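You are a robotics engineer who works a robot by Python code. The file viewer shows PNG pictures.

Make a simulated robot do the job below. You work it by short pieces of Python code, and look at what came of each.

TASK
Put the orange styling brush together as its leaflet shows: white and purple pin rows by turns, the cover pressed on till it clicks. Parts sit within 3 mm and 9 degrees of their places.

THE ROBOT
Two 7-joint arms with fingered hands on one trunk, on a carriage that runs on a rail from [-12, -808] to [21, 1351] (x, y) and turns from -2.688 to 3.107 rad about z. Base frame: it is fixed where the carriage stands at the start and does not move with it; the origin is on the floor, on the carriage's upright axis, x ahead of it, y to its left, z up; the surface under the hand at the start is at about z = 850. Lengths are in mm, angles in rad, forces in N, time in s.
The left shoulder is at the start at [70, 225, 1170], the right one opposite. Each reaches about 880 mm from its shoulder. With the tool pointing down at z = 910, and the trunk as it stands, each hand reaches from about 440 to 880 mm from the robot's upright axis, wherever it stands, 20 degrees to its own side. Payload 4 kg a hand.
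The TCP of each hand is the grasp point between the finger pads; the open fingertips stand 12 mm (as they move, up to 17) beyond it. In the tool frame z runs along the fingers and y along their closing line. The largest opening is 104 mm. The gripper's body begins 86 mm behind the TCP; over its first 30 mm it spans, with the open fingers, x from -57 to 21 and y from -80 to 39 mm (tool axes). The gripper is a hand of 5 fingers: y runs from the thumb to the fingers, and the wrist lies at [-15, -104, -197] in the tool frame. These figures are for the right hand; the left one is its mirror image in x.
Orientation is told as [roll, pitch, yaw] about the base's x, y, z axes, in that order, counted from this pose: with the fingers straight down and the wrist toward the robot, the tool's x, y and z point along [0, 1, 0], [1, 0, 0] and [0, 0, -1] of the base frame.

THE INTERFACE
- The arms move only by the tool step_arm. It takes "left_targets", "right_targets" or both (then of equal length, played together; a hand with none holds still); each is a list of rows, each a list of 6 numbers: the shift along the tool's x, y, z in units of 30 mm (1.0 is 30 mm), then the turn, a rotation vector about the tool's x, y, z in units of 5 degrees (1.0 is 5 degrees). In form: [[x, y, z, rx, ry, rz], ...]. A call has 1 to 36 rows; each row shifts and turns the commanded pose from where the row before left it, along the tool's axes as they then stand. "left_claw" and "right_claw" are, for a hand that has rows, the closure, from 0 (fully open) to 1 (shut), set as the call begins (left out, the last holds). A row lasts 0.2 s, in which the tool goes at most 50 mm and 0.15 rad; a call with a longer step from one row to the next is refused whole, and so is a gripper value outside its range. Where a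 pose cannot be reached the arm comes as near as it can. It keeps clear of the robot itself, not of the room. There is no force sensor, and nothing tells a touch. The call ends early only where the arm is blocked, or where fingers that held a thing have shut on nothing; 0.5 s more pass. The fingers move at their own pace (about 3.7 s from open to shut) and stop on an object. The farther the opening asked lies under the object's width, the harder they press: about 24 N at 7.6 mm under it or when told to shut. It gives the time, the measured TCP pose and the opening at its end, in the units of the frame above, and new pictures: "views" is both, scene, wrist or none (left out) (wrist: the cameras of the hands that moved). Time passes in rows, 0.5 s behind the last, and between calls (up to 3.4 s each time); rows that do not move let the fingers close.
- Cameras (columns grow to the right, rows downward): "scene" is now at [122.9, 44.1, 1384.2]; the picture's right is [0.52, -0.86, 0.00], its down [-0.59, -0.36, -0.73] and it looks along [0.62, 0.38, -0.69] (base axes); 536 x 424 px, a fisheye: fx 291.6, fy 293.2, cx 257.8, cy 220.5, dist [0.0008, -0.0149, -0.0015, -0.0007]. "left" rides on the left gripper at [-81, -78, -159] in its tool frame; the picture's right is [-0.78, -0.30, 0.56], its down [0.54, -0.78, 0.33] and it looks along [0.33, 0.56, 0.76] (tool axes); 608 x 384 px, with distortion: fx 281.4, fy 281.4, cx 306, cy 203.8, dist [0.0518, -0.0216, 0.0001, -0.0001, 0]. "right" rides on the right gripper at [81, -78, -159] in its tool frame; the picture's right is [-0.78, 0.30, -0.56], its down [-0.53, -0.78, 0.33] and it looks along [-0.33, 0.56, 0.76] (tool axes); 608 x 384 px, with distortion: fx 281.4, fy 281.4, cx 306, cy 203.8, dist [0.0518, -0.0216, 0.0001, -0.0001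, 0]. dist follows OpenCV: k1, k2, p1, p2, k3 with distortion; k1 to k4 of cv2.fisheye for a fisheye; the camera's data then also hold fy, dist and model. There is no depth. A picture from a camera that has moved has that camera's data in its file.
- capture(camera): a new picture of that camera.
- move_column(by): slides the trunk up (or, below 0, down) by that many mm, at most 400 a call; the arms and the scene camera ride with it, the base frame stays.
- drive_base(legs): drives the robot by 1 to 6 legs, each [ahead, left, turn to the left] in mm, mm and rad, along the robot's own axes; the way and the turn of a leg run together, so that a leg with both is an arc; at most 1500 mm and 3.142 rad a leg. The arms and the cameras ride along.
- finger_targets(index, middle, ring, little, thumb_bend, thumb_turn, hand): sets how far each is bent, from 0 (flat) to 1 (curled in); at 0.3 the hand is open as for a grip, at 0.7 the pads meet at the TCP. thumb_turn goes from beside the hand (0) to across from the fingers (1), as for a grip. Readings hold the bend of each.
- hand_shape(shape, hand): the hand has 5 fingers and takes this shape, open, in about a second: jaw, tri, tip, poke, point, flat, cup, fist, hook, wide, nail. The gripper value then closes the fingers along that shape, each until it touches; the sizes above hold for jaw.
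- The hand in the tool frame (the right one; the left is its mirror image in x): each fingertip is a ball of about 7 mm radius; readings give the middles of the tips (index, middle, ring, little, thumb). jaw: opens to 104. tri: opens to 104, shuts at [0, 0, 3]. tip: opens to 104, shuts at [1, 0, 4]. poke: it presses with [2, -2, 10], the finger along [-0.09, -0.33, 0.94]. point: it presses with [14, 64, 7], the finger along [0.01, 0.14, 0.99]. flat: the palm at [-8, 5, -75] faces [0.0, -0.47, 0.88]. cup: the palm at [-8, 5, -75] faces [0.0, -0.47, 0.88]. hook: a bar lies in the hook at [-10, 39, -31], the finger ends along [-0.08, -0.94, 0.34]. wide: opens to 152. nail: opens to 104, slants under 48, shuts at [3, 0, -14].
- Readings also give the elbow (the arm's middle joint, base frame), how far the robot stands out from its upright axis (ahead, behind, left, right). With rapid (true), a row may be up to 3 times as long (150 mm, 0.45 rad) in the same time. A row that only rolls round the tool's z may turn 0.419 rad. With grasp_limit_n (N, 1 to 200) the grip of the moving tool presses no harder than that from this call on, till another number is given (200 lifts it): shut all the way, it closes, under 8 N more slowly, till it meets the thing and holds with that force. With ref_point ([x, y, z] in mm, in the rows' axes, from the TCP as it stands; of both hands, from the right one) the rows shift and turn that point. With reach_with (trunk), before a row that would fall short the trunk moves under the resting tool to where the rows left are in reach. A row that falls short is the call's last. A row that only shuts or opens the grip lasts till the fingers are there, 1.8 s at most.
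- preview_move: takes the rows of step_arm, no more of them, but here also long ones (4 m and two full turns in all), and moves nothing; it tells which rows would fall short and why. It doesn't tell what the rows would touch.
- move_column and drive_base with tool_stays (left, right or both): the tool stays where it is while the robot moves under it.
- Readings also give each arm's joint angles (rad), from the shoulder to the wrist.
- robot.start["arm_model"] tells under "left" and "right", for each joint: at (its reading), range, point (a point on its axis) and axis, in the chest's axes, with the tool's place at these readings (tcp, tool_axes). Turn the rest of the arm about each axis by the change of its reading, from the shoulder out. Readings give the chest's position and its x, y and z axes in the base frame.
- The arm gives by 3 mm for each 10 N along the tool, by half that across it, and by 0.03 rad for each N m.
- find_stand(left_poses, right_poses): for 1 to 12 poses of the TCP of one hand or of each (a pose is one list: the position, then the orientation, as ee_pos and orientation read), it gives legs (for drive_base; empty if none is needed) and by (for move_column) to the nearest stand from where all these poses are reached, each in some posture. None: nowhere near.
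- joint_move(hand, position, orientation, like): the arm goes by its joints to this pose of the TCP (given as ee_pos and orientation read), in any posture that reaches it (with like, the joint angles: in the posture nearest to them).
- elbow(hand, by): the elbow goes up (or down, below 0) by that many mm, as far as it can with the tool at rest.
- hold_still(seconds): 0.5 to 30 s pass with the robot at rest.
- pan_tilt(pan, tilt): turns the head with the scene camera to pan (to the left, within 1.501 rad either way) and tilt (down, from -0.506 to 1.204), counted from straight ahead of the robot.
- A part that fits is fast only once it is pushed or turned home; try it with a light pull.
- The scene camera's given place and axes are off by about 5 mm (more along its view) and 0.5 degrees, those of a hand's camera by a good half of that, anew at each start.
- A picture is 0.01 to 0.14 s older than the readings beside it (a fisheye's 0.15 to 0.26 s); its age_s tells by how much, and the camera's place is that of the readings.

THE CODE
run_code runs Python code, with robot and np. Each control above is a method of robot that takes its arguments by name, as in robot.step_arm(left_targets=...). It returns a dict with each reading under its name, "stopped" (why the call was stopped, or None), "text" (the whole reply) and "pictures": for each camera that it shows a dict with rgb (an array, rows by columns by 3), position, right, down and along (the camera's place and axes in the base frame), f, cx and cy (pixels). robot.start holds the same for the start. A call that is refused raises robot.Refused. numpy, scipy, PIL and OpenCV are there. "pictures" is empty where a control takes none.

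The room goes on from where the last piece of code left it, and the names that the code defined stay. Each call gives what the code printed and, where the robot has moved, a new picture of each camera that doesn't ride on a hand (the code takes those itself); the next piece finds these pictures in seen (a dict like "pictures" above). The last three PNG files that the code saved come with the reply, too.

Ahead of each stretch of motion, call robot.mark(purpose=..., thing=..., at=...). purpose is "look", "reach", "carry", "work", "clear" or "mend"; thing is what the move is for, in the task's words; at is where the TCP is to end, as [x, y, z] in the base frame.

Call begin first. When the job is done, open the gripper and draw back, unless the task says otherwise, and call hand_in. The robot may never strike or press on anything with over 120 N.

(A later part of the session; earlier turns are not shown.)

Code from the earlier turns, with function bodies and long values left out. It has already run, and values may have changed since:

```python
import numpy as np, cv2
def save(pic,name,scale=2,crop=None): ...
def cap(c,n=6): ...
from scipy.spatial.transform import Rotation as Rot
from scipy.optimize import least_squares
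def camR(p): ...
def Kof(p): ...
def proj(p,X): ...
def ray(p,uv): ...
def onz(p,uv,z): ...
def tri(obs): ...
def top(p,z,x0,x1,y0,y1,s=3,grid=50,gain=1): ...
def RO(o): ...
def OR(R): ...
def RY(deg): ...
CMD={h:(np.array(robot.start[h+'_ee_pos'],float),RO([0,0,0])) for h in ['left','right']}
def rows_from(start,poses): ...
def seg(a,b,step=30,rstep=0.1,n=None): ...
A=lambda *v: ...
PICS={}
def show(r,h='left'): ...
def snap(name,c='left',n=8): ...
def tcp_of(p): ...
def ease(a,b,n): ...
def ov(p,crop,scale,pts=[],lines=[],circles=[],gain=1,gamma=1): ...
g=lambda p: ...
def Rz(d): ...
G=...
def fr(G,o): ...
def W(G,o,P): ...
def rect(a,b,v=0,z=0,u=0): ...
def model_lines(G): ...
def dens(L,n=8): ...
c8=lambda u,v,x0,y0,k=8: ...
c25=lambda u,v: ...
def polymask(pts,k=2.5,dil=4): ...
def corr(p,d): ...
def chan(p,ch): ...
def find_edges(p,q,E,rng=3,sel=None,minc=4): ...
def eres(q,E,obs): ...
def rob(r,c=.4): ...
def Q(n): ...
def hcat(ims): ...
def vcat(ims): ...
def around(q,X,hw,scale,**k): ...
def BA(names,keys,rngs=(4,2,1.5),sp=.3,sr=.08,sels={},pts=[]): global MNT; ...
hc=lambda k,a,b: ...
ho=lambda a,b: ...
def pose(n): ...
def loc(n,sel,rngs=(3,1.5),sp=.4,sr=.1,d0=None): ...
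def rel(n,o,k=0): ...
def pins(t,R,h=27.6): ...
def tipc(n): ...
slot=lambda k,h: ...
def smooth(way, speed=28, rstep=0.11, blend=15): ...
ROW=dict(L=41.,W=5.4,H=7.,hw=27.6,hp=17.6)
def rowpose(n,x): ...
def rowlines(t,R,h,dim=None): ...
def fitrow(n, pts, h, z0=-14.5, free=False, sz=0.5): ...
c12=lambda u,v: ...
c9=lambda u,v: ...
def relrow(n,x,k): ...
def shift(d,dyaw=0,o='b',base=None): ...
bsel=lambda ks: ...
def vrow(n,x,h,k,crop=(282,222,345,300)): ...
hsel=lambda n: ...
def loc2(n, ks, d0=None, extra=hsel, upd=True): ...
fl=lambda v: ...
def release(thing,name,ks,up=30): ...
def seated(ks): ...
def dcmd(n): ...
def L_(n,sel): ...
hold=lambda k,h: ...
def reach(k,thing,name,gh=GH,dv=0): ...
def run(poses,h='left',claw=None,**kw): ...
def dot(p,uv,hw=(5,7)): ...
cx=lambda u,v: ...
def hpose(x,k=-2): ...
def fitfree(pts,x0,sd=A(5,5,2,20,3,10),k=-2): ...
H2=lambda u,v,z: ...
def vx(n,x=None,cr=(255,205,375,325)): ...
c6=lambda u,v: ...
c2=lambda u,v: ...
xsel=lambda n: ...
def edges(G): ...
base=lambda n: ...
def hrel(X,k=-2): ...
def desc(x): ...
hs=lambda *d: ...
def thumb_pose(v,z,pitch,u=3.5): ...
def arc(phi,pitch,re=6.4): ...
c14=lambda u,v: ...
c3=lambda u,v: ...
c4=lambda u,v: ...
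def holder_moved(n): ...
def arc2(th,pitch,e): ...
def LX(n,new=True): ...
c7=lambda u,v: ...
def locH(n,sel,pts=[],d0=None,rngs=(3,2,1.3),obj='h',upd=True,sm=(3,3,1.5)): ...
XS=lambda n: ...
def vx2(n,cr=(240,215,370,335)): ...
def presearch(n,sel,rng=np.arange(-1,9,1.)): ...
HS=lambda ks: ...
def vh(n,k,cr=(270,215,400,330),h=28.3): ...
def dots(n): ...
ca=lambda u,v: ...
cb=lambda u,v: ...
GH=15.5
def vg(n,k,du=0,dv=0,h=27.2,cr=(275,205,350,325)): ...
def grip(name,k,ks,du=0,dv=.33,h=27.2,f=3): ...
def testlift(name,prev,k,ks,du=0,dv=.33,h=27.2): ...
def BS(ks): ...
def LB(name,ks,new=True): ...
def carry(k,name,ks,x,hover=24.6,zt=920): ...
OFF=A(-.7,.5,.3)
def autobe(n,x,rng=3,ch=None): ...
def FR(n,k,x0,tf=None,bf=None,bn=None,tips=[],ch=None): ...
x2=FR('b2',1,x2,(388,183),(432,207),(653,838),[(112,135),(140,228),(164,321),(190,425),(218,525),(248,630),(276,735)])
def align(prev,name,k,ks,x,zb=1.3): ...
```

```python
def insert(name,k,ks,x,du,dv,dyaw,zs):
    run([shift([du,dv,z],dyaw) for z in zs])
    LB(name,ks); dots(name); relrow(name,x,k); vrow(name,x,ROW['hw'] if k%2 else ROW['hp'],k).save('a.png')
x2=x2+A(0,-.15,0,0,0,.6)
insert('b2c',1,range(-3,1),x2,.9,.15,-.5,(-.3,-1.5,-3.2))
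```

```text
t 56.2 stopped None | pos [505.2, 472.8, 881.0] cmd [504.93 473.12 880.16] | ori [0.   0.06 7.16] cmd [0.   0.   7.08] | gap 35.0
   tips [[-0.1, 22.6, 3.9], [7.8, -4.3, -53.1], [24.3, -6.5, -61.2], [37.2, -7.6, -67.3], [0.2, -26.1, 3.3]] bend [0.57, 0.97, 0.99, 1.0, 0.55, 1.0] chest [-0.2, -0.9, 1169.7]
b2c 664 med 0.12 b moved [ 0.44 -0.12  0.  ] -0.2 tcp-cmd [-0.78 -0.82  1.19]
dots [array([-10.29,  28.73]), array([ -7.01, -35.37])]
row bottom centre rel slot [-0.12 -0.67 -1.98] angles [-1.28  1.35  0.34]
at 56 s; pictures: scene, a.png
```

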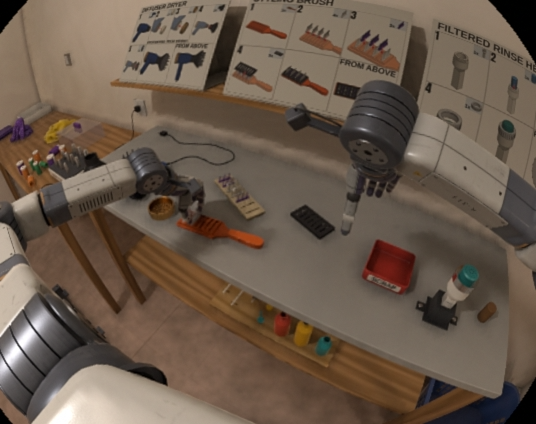

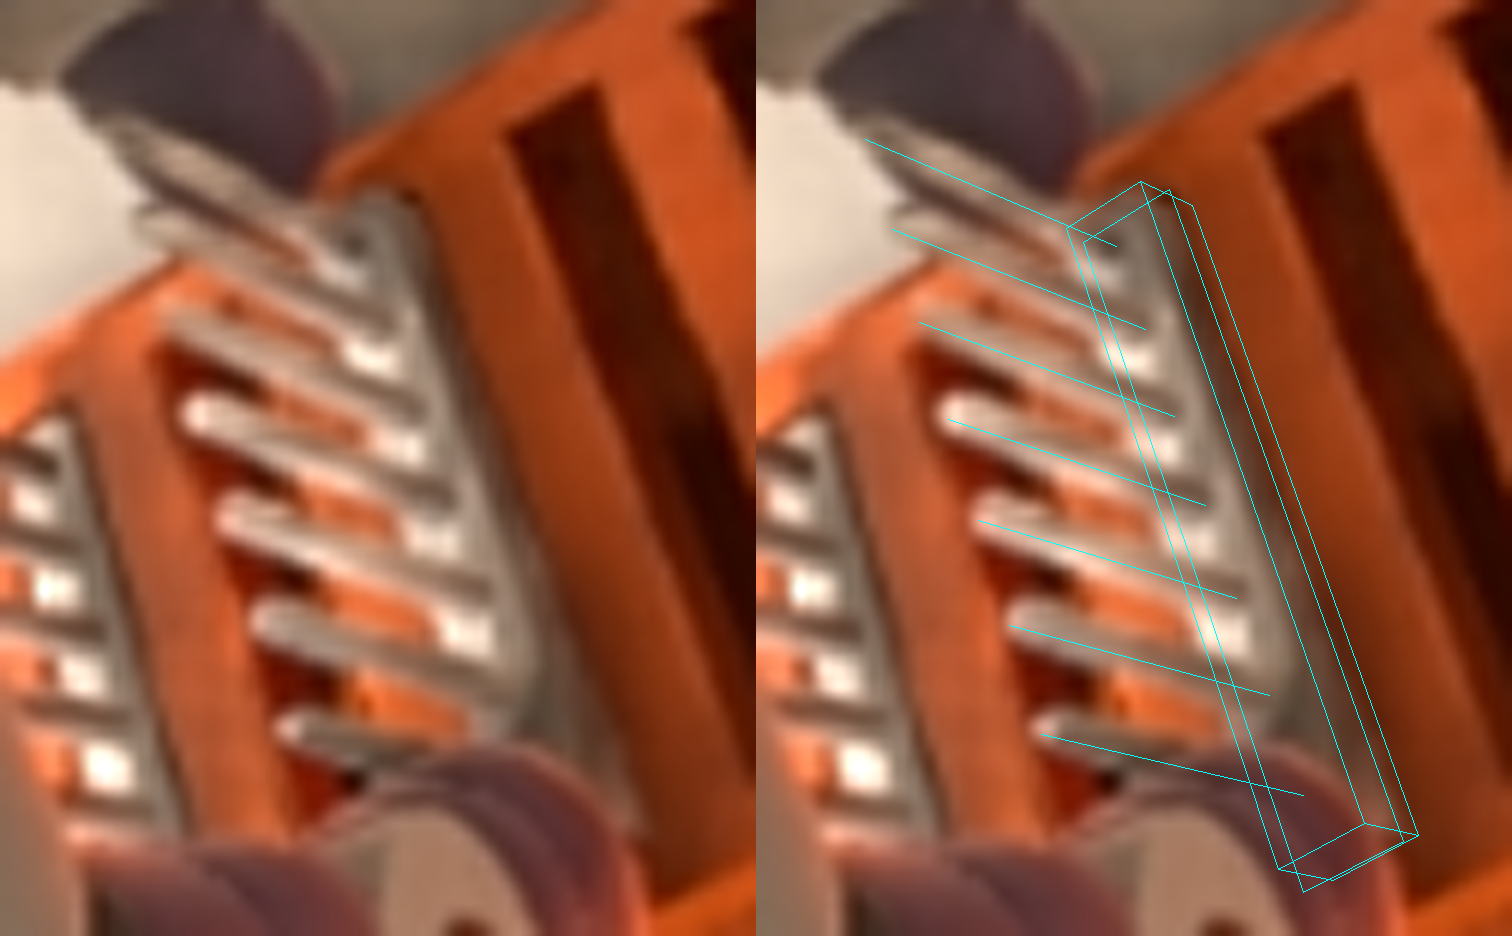

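```python
robot.mark(purpose='work',thing='second white pin row',at=fl(slot(1,13.5)))
insert('b2d',1,range(-3,1),x2,0,.4,0,(-2,-3.6,-4.4))
```

```text
t 57.0 stopped None | pos [504.1, 473.9, 877.5] cmd [504.89 473.51 875.76] | ori [0.   0.06 7.16] cmd [0.   0.   7.08] | gap 35.0
   tips [[-0.1, 22.6, 3.9], [7.8, -4.3, -53.1], [24.3, -6.5, -61.2], [37.2, -7.6, -67.3], [0.2, -26.1, 3.3]] bend [0.57, 0.97, 0.99, 1.0, 0.55, 1.0] chest [-0.2, -0.9, 1169.7]
b2d 673 med 0.14 b moved [0.13 0.03 0.  ] -0.05 tcp-cmd [-0.65 -0.94  1.95]
dots [array([-10.33,  28.66]), array([ -7.  , -35.36])]
row bottom centre rel slot [-0.14 -0.44 -5.62] angles [-1.31  1.33  0.38]
at 57 s; pictures: scene, a.png
```

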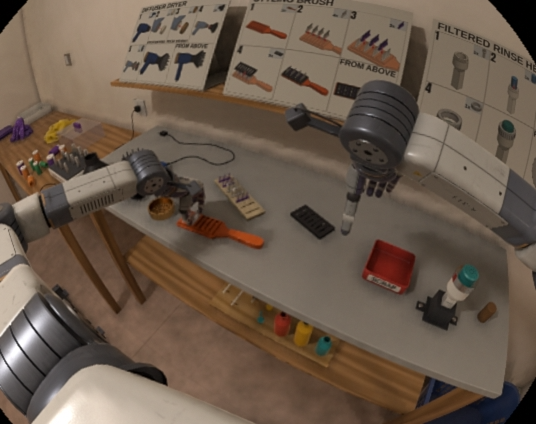

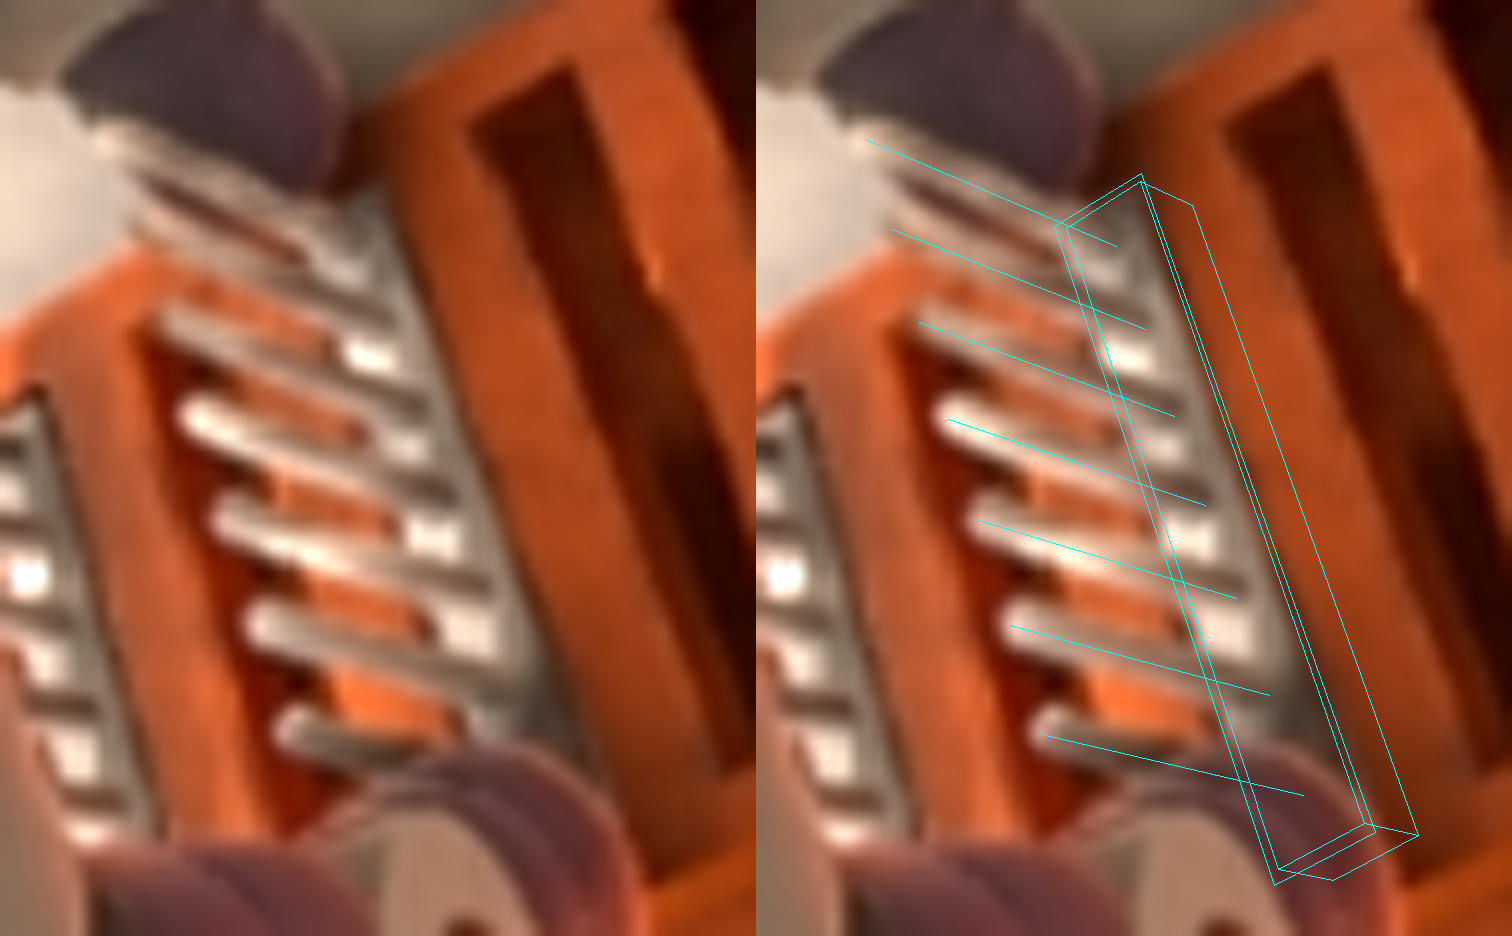

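```python
def seated(ks): 
    L=[]
    for k in ks: L+=pins(slot(k,0),fr(G,'b')[1],ROW['hw'] if k%2 else ROW['hp'])+[W(G,'b',rect(G['bL'],G['bW'],k*G['bp']))]
    return L
def release(thing,name,k,ks,up=30,show_=None):
    robot.mark(purpose='clear',thing=thing,at=fl(shift([0,0,up])[0]))
    run([shift([0,0,.5])],claw=0.5)
    run([shift([0,0,z*up]) for z in (.15,.5,.85,1)])
    LB(name,ks); cr=(275,235,375,325)
    hcat([ov(Q(name),cr,8,gain=1.3),ov(Q(name),cr,8,gain=1.3,lines=seated(show_ or [k]))]).save('b.png')
def reach(k,thing,name,ks,h=27.2,above=7):
    RH=RY(G['hyaw']); tg=hold(k,GH+above)+fr(G,'h')[1]@A(0,.4,0)-A(-.7,.8,.8)
    robot.mark(purpose='reach',thing=thing,at=fl(hold(k,GH)))
    run(smooth([CMD['left'],(A(tg[0],tg[1],917),RH),(tg,RH)],blend=16))
    snap(name); locH(name,HS(ks),sm=(.4,.4,.2)); rel(name,'h',k); dots(name); vg(name,k,-.2,.33,h).save('a.png')
release('second white pin row','r2',1,range(-3,1),show_=[1,3])
reach(0,'third white pin row','h3',[-3,-2])
```

```text
t 58.4 stopped None | pos [504.5, 474.2, 876.2] cmd [504.89 473.51 876.26] | ori [0.   0.06 7.16] cmd [0.   0.   7.08] | gap 52.2
   tips [[-0.4, 33.5, 4.2], [7.5, -4.0, -47.7], [24.5, -6.1, -55.7], [36.1, -7.9, -61.8], [-0.2, -33.8, 3.6]] bend [0.49, 0.93, 0.96, 0.96, 0.5, 1.0] chest [-0.2, -0.9, 1169.7]
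t 59.5 stopped None | pos [503.3, 473.7, 905.7] cmd [504.89 473.51 906.26] | ori [0.   0.06 7.16] cmd [0.   0.   7.08] | gap 52.2
   tips [[-0.4, 33.5, 4.2], [8.2, -4.0, -46.8], [24.5, -6.1, -55.7], [36.1, -7.9, -61.8], [-0.2, -33.8, 3.6]] bend [0.49, 0.93, 0.95, 0.96, 0.5, 1.0] chest [-0.2, -0.9, 1169.7]
r2 616 med 0.11 b moved [-0.09 -0.17  0.  ] 0.01 tcp-cmd [-1.51 -0.24  0.64]
t 62.0 stopped None | pos [651.8, 436.9, 882.1] cmd [651.65 436.36 883.2 ] | ori [  0.     0.11 -26.99] cmd [  0.     0.   -27.26] | gap 52.2
   tips [[-0.4, 33.5, 4.2], [8.2, -4.0, -46.8], [24.5, -6.1, -55.7], [36.1, -7.9, -61.8], [-0.2, -33.8, 3.6]] bend [0.49, 0.93, 0.95, 0.96, 0.5, 1.0] chest [-0.3, -0.9, 1169.7]
h3 428 med 0.15 h moved [-0.16  0.32  0.  ] -0.12 tcp-cmd [-1.4   1.1   0.82]
rel to h 0 [-0.6   0.03 22.52] [-0.06  0.22  0.35]
dots [array([-9.92, 37.65]), array([ -6.54, -41.76])]
at 62 s; pictures: scene, b.png, a.png
```

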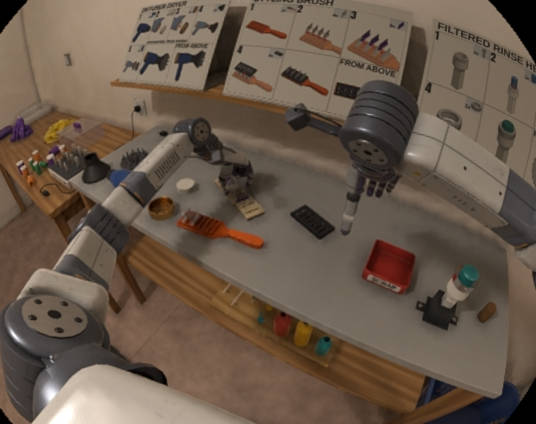

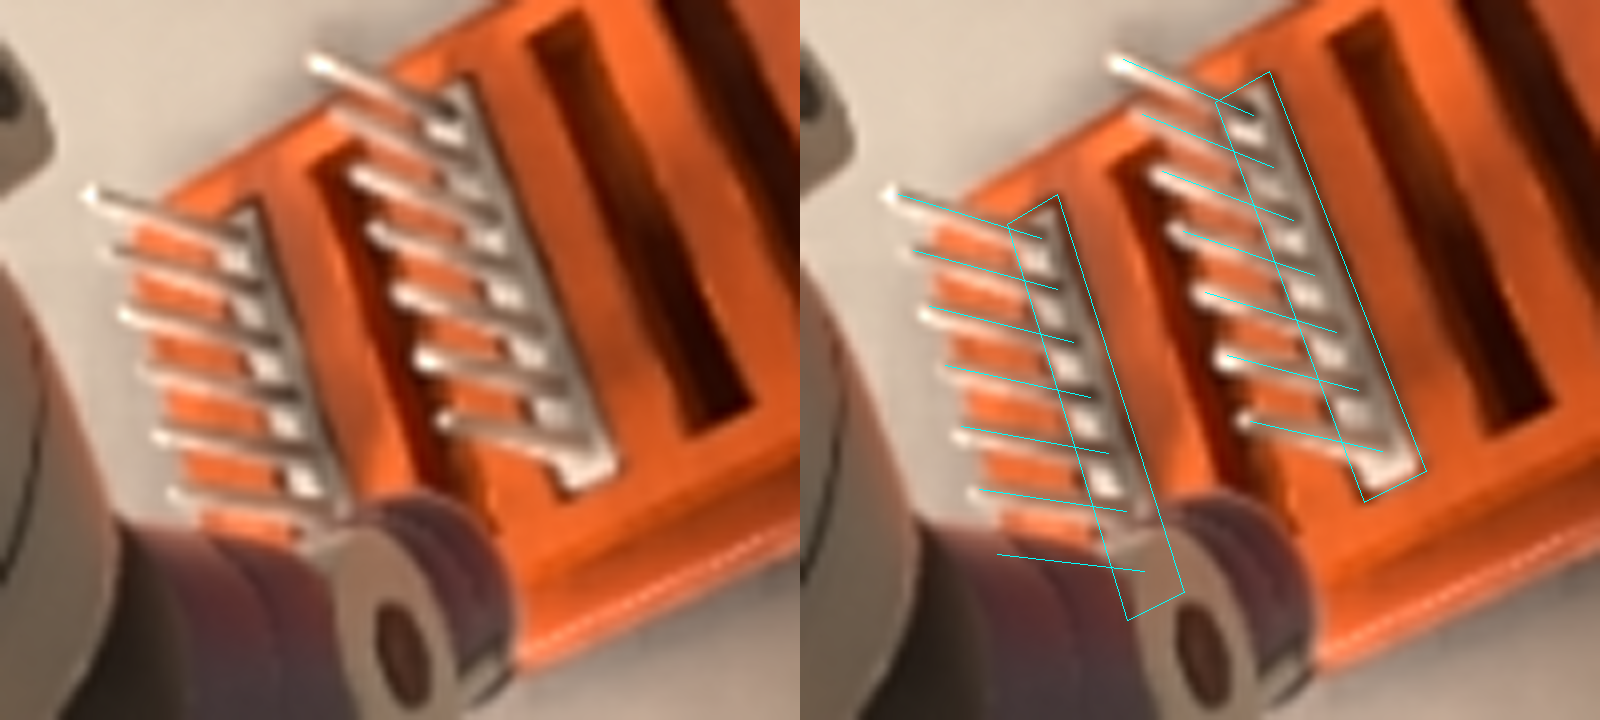

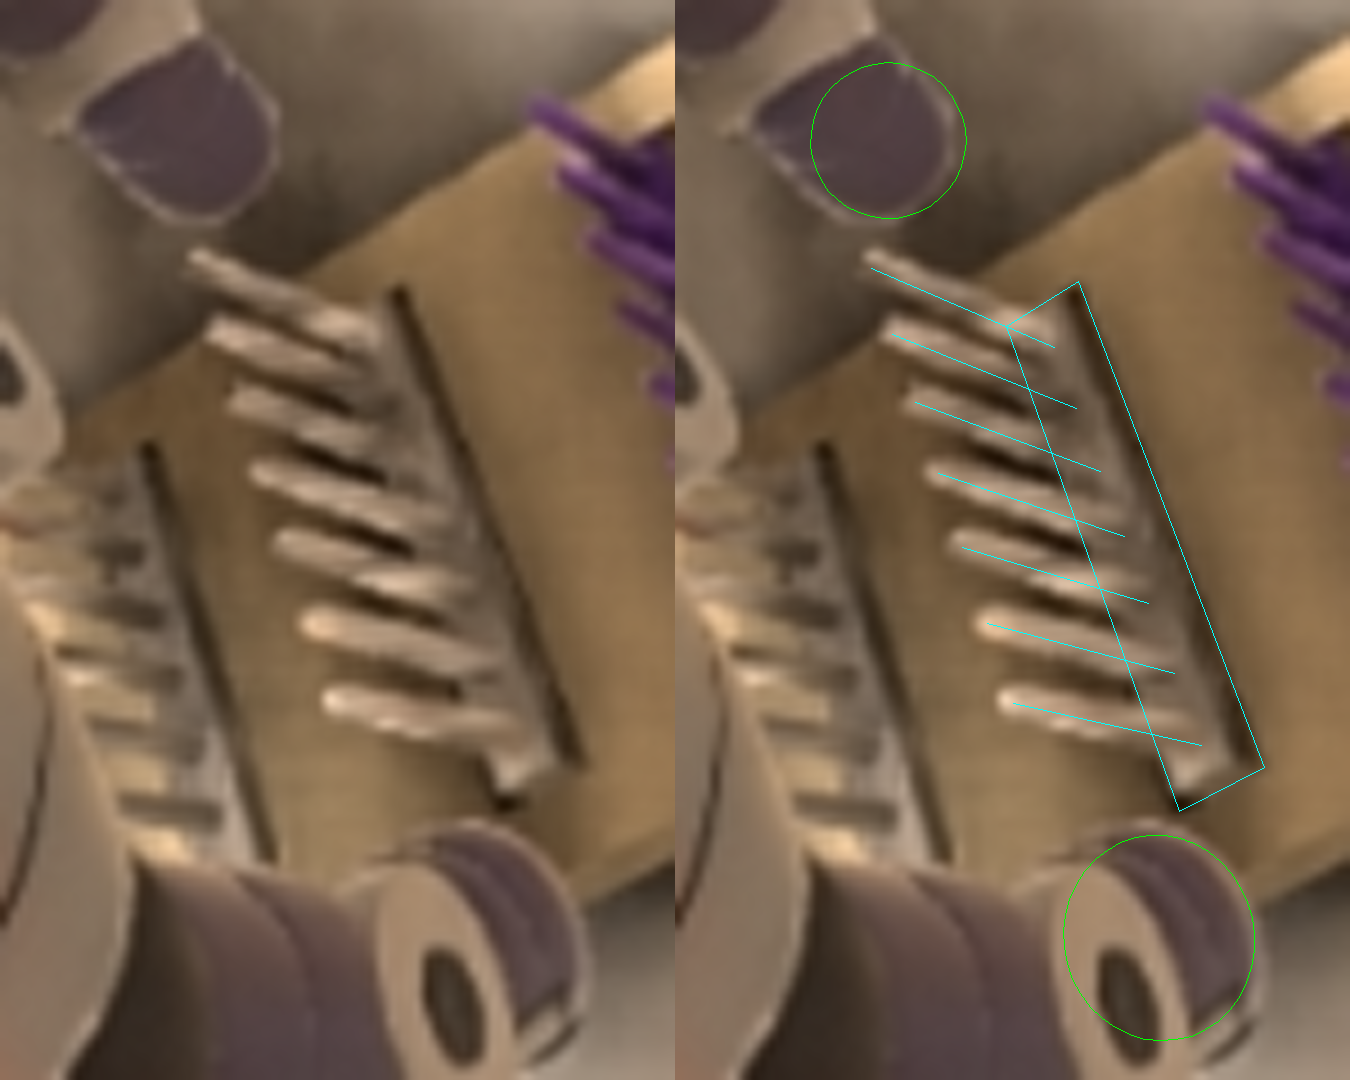

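```python
def descend_grip(prev,name,k,ks,h=27.2,want=(.1,.3),gh=None,tol=.45):
    v,a=rel(prev,'h',k); d=A(want[0],want[1],gh or GH)-v
    run([shift(d*A(1,1,.6),-a[2],o='h'),shift(d,-a[2],o='h')])
    snap(name); locH(name,HS(ks),sm=(.3,.3,.15)); v,a=rel(name,'h',k); o=dots(name)
    ei=v[1]-want[1]+np.radians(a[2])*25+(o[0][0]+9.9); et=v[1]-want[1]-np.radians(a[2])*25+(o[1][0]+6.6); print('finger errors',round(ei,2),round(et,2))
    if max(abs(ei),abs(et))>tol: vg(name,k,-.2,.33,h).save('a.png'); return False
    grip(name+'c',k,ks,-.2,.33,h)
    cr=(278,215,340,300); L=pins(W(G,'h',[-.2,k*G['hp']+.33,0]),fr(G,'h')[1],h)
    hcat([ov(Q(name),cr,12,gain=1.5,lines=L),ov(Q(name+'c'),cr,12,gain=1.5,lines=L)]).save('a.png'); return True
print(descend_grip('h3','g3',0,[-3,-2]))
```

```text
rel to h 0 [-0.6   0.03 22.52] [-0.06  0.22  0.35]
t 62.8 stopped None | pos [652.3, 436.8, 876.9] cmd [652.41 436.28 876.18] | ori [ -0.11   0.   -27.39] cmd [  0.    0.  -27.6] | gap 52.2
   tips [[-0.4, 33.5, 4.2], [8.2, -4.0, -46.8], [24.5, -6.1, -55.7], [36.1, -7.9, -61.8], [-0.2, -33.8, 3.6]] bend [0.49, 0.93, 0.95, 0.96, 0.5, 1.0] chest [-0.1, -0.9, 1169.7]
g3 428 med 0.17 h moved [-0.12  0.03  0.  ] 0.01 tcp-cmd [-0.23  0.84  1.44]
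rel to h 0 [ 1.38  0.57 16.12] [-0.1   0.17 -0.2 ]
dots [array([-9.94, 37.67]), array([ -6.54, -41.75])]
finger errors 0.14 0.42
t 64.2 stopped None | pos [652.3, 436.9, 877.1] cmd [652.41 436.28 876.18] | ori [ -0.11   0.   -27.39] cmd [  0.    0.  -27.6] | gap 33.9
   tips [[-0.6, 22.6, 4.1], [7.9, -4.0, -50.7], [24.6, -6.3, -59.0], [35.8, -8.2, -65.2], [0.5, -26.4, 2.2]] bend [0.57, 0.95, 0.97, 0.98, 0.56, 1.0] chest [-0.2, -0.9, 1169.7]
g3c 442 med 0.18 h moved [-0.06  0.03  0.  ] 0.03 tcp-cmd [-0.28  1.06  1.58]
rel to h 0 [ 1.3   0.72 16.26] [-0.1   0.14 -0.2 ]
dots [array([-9.96, 28.44]), array([ -6.88, -35.4 ])]
True
at 64 s; pictures: scene, a.png
```

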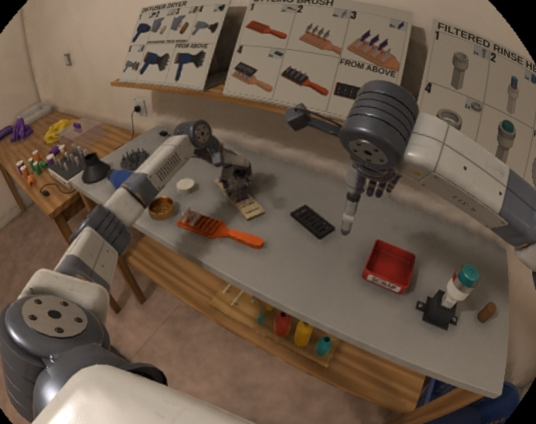

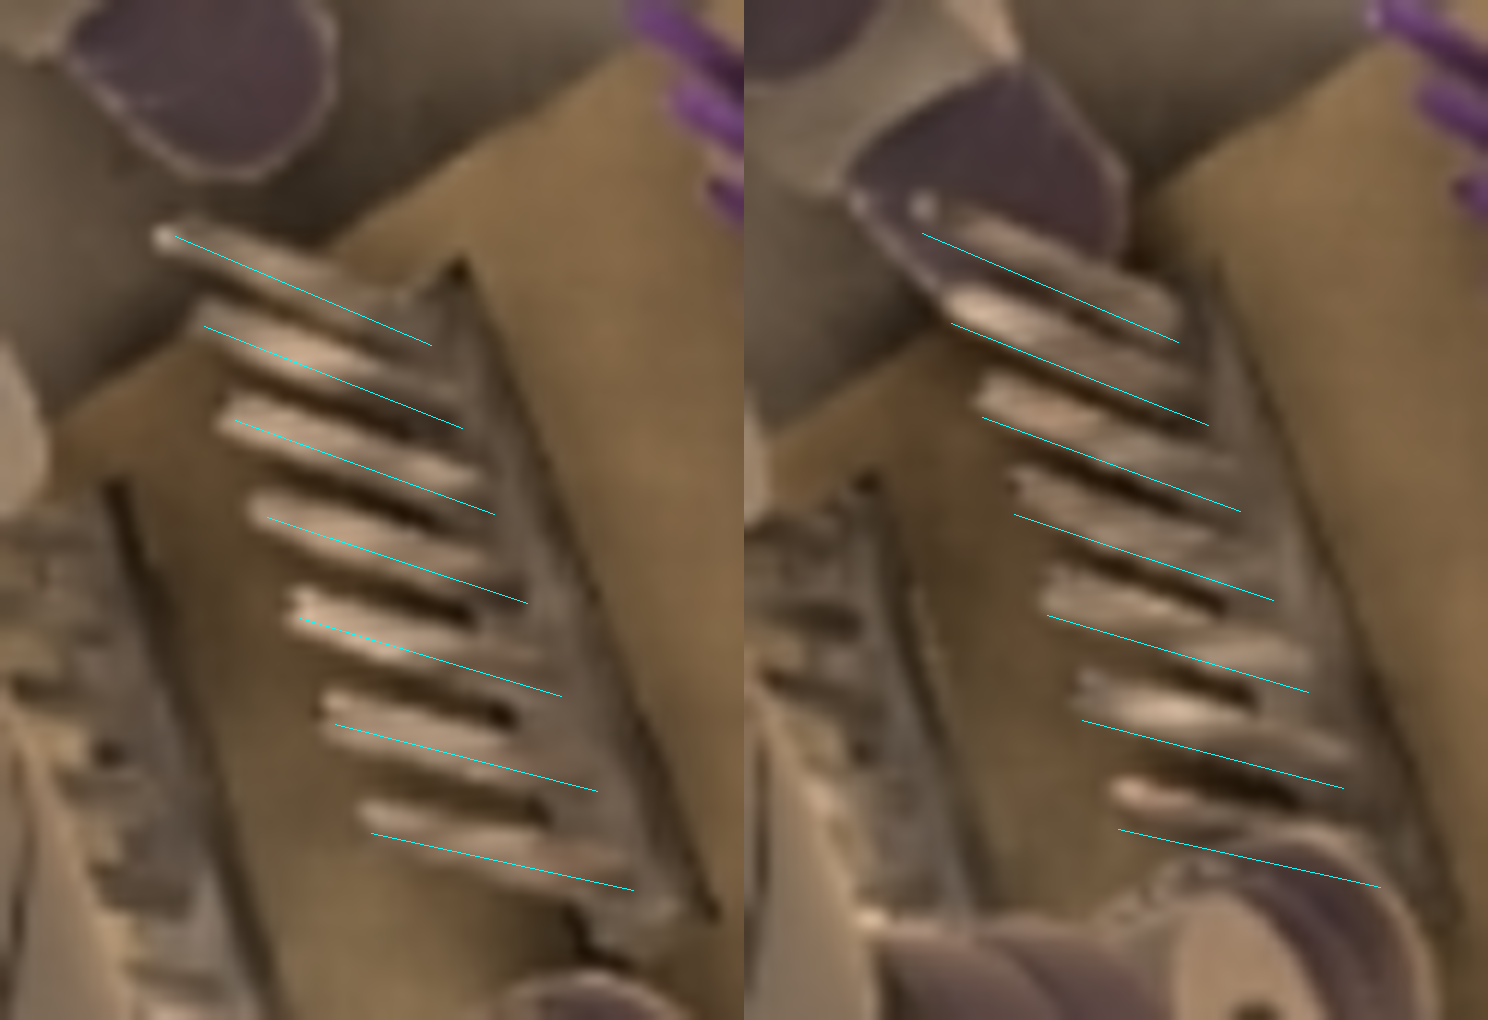

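```python
robot.mark(purpose='carry',thing='third white pin row',at=fl(slot(-1,14)))
testlift('g3d','g3c',0,[-3,-2],.9,-.4)
```

```text
t 64.9 stopped None | pos [653.3, 436.5, 878.8] cmd [652.41 436.28 878.18] | ori [ -0.11   0.   -27.39] cmd [  0.    0.  -27.6] | gap 33.7
   tips [[-0.6, 22.6, 4.1], [7.7, -3.4, -51.3], [25.4, -7.9, -60.2], [35.6, -6.4, -66.0], [0.5, -26.4, 2.2]] bend [0.57, 0.96, 0.98, 0.99, 0.56, 1.0] chest [-0.2, -0.9, 1169.7]
g3d 437 med 0.17 h moved [-0.06 -0.01  0.  ] -0.02 tcp-cmd [-0.48  1.03  0.74]
rel to h 0 [ 1.2   0.61 17.42] [-0.11  0.17 -0.15]
dots [array([-9.77, 28.32]), array([ -6.88, -35.39])]
at 65 s; pictures: scene, a.png
```

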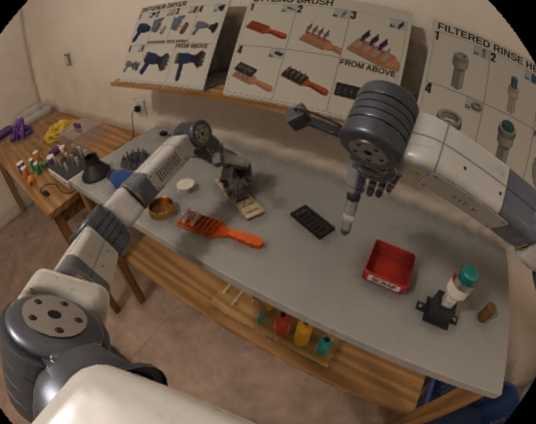

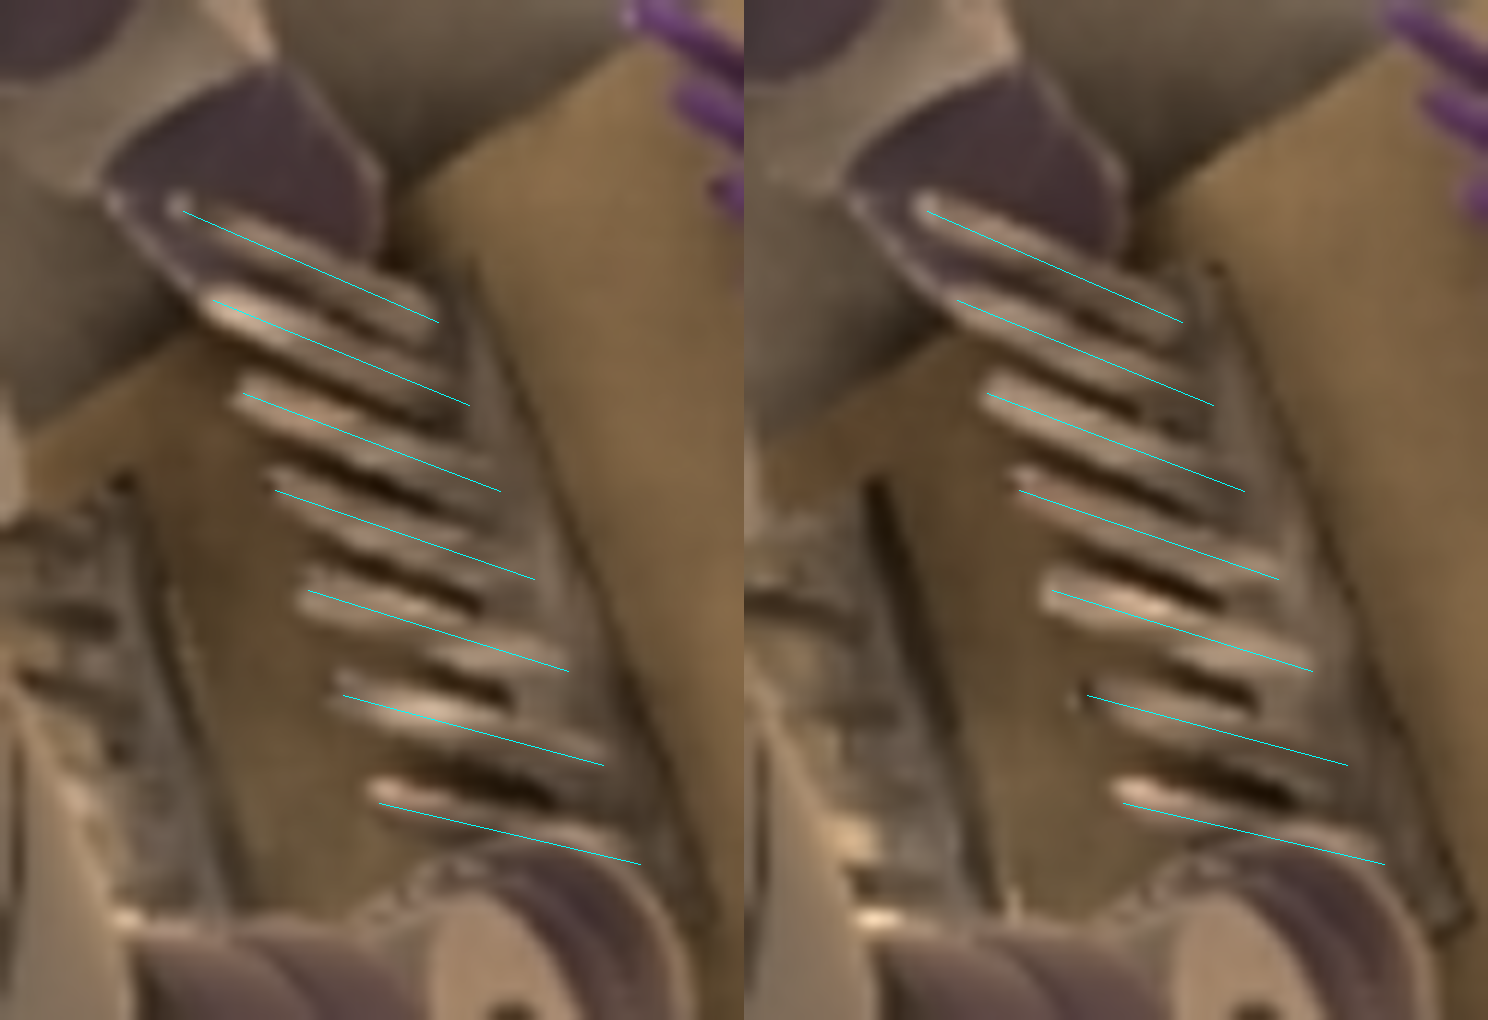

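```python
OFF=A(-.8,-.4,1.2)
x3=A(-.9,-1.0,-14.3,1,0,0)
carry(-1,'b3',range(-3,-1),x3,hover=25.3)
```

```text
t 68.4 stopped None | pos [508.0, 447.1, 888.1] cmd [507.71 446.29 887.9 ] | ori [0.   0.17 6.13] cmd [0.   0.   6.17] | gap 33.7
   tips [[-0.6, 22.6, 4.1], [7.7, -3.4, -51.3], [25.4, -7.9, -60.2], [35.6, -6.4, -66.0], [0.5, -26.4, 2.2]] bend [0.57, 0.96, 0.98, 0.99, 0.56, 1.0] chest [-0.1, -0.1, 1169.3]
b3 435 med 0.15 b moved [-0.02  0.74  0.  ] -0.13 tcp-cmd [-0.28  0.77  0.82]
rel to b -1 [ 1.59  1.37 24.92] [0.09 0.17 0.16]
dots [array([-9.45, 28.58]), array([ -6.84, -35.33])]
at 68 s; pictures: scene, a.png
```

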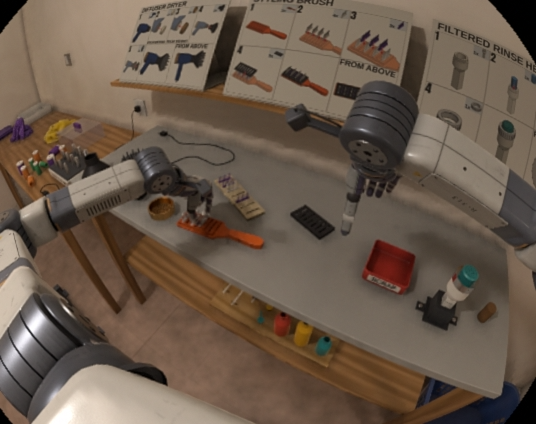

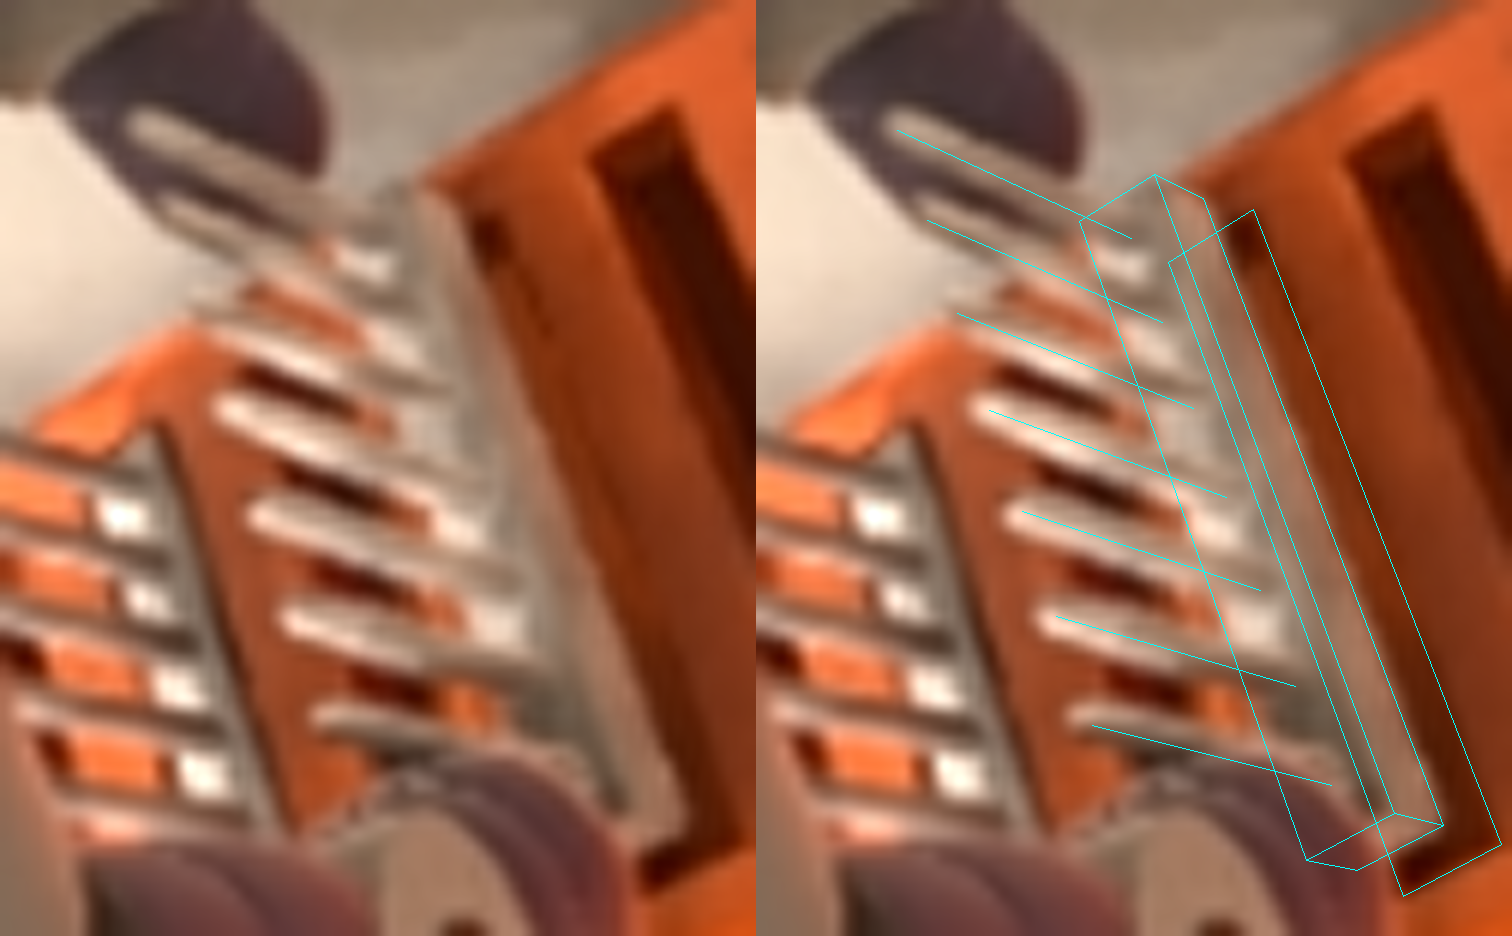

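```python
x3=FR('b3',-1,x3,(408,180),(448,205),(692,828),[(142,123),(170,213),(198,308),(230,409),(263,515),(296,621),(325,718)])
align('b3','b3b',-1,range(-3,-1),x3)
```

```text
b3 row in hand [ -1.18  -1.14 -14.27   0.4    1.13   0.23] sd [0.2  0.24 0.29 0.58 0.46 0.49] rms 0.6
b3 row in hand [ -1.19  -1.18 -14.26   0.32   1.12   0.5 ] sd [0.19 0.15 0.29 0.38 0.42 0.34] rms 0.57
row bottom centre rel slot [0.22 0.25 4.66] angles [0.41 1.29 0.67]
row bottom centre rel slot [0.22 0.25 4.66] angles [0.41 1.29 0.67]
t 69.3 stopped None | pos [508.4, 446.1, 886.3] cmd [507.52 446.02 884.54] | ori [0.   0.17 5.73] cmd [0.   0.   5.51] | gap 31.7
   tips [[-1.8, 17.6, 3.0], [8.4, -2.3, -53.4], [25.5, -5.4, -61.1], [35.6, -6.4, -66.0], [1.6, -21.6, 1.8]] bend [0.62, 0.97, 0.99, 1.0, 0.57, 1.0] chest [-0.1, -0.1, 1169.3]
b3b 423 med 0.14 b moved [0.02 0.29 0.  ] -0.01 tcp-cmd [-0.6   0.92  1.65]
dots [array([-10.21,  23.09]), array([ -7.05, -29.4 ])]
row bottom centre rel slot [-0.36 -0.11  2.13] angles [0.35 1.37 0.07]
at 70 s; pictures: scene, a.png
```

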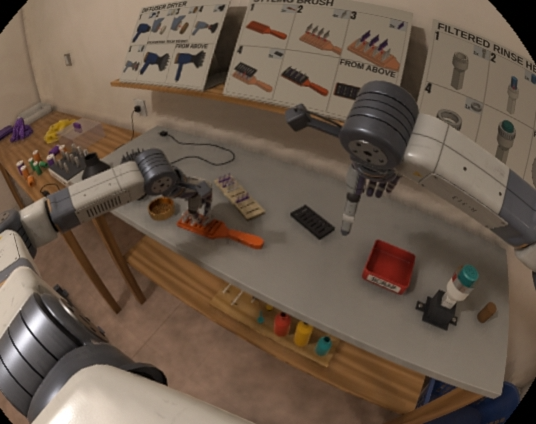

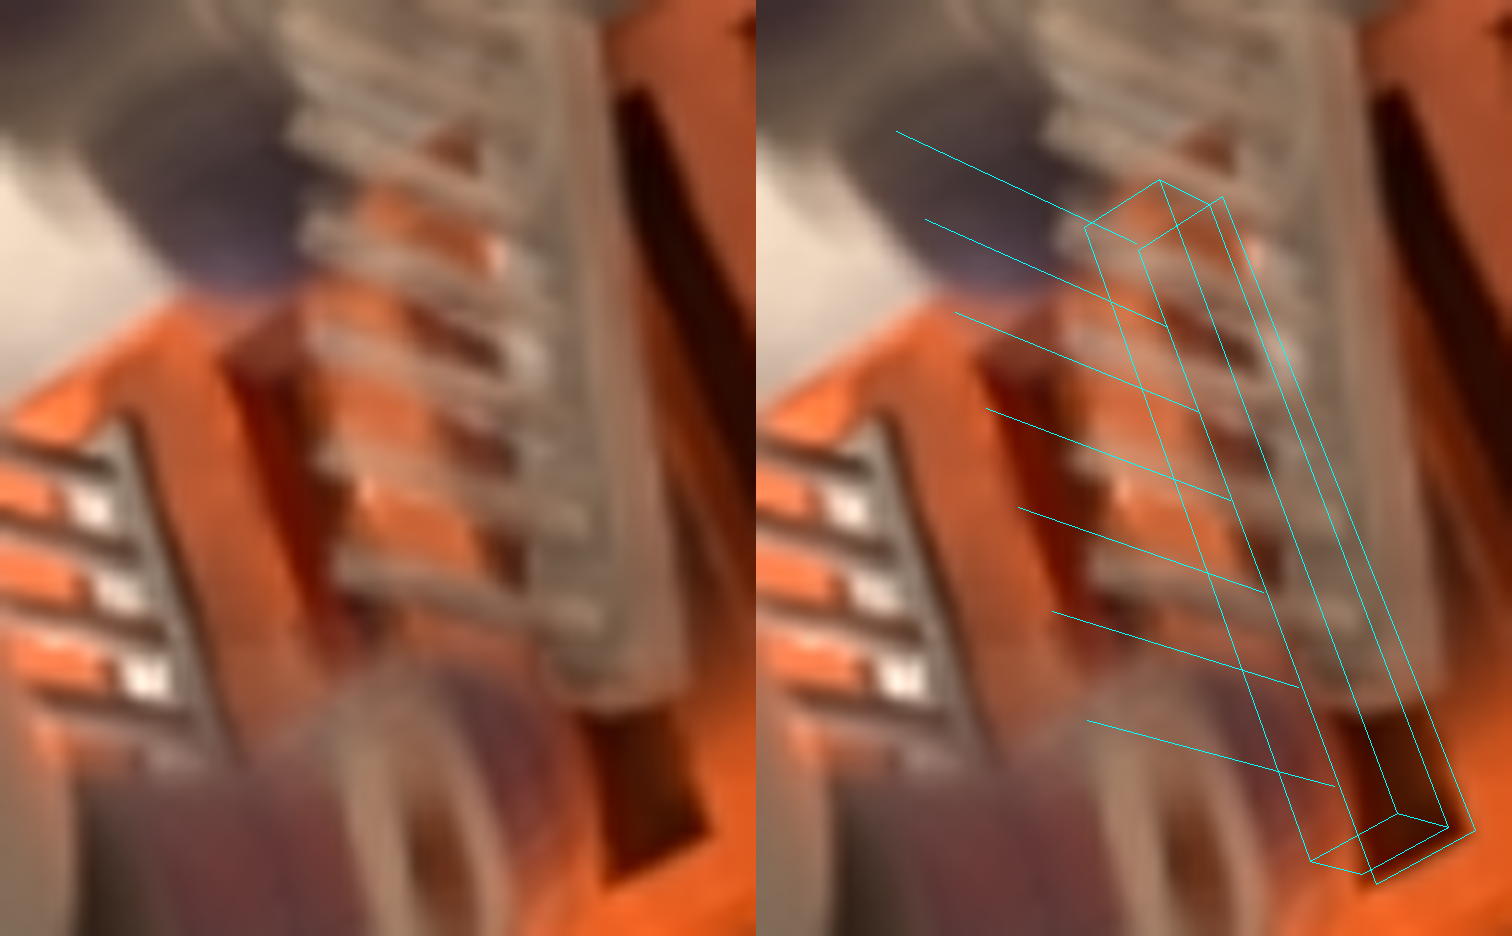

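```python
snap('y1'); L_('y1',lambda n:hsel(n) or bsel([-3,-1])(n))
ov(Q('y1'),(250,150,430,320),8,gain=1.3).save('a.png')
```

```text
y1 D [-0.56  0.48  0.51  0.04 -0.14  0.16] 384 med 0.13 tcp [507.   446.94 885.95] [-0.    0.15  5.59] tcp-cmd [-0.52  0.91  1.41]
at 70 s; pictures: a.png
```

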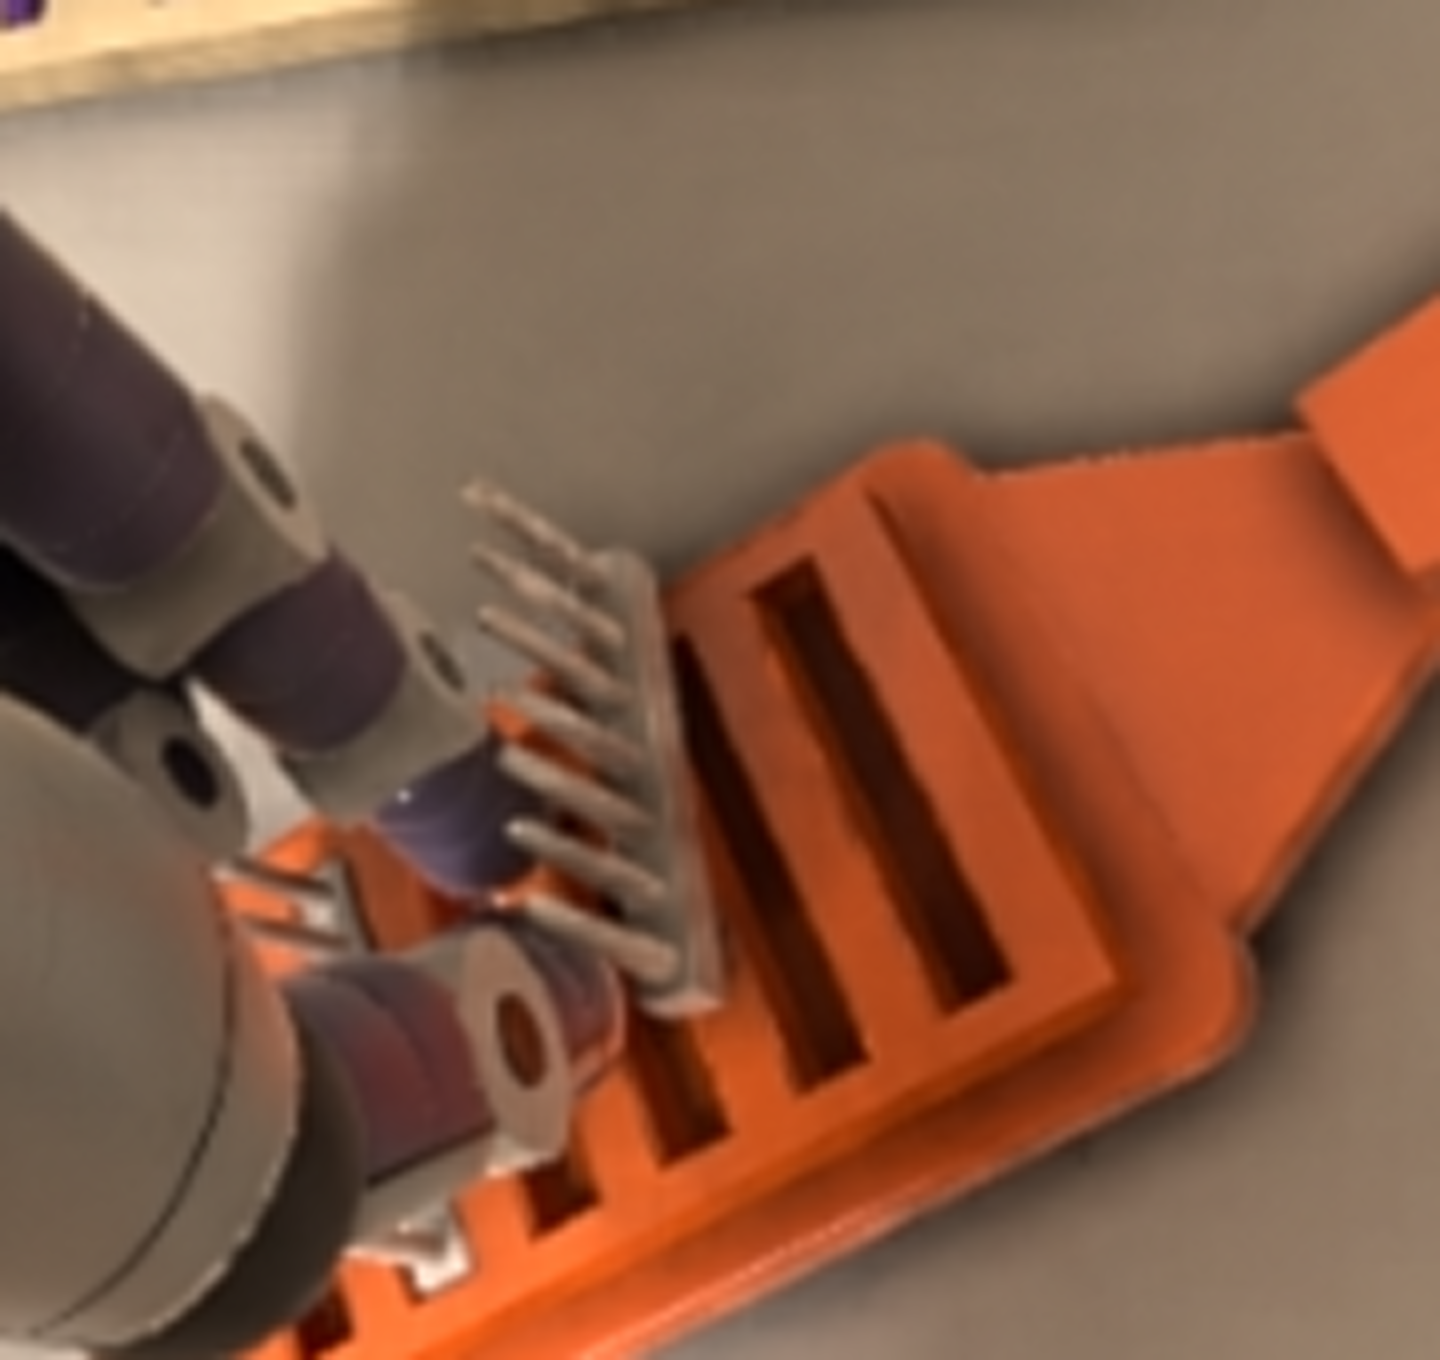

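```python
cy=lambda u,v:c8(u,v,250,150)
def bpose(x,k): 
    R=fr(G,'b')[1]; return slot(k,0)+R@x[:3],R@Rot.from_euler('xyz',x[3:6],degrees=True).as_matrix()
def brel(X,k): return fr(G,'b')[1].T@(X-slot(k,0))
def fitB(pts,x0,sd,k):
    def f(x):
        t,R=bpose(x,k); return np.r_[np.concatenate([(proj(Q(n),t+R@A(*P))-uv)/.5 for n,P,uv in pts]),(x-x0)/sd]
    so=least_squares(f,x0,loss='soft_l1'); print(so.x,np.sqrt(np.diag(np.linalg.inv(so.jac.T@so.jac))),np.sqrt(np.mean(so.fun**2))); return so.x
py=[('y1',(18-6*i,0,25.6),cy(*uv)) for i,uv in enumerate([(476,490),(482,553),(490,617),(500,687),(508,757),(518,830),(530,907)])]+[('y1',(21,-3,0),cy(632,548)),('y1',(21,-3,-6),cy(658,572)),('y1',(-21,-3,-6),cy(724,1004)),('y1',(-21,3,0),cy(635,1003))]
xy=fitB(py,A(10,-8,6,0,0,-17),A(20,20,.3,3,2,30),-1)
t,R=bpose(xy,-1); print('near pin',brel(t+R@A(-18,0,0),-1),'far pin',brel(t+R@A(18,0,0),-1),'tcp',brel(pose('y1')[0],-1))
ov(Q('y1'),(280,195,380,300),12,gain=1.3,lines=rowlines(t,R,25.6)+model_lines(G)[:8]).save('a.png')
```

```text
[  9.54  -9.95   6.01   4.67   0.59 -14.19] [0.25 0.23 0.29 0.54 0.47 0.53] 0.5335109420522153
near pin [-7.91 -5.54  6.19] far pin [ 26.99 -14.36   5.82] tcp [ 1.13  1.   22.15]
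at 70 s; pictures: a.png
```

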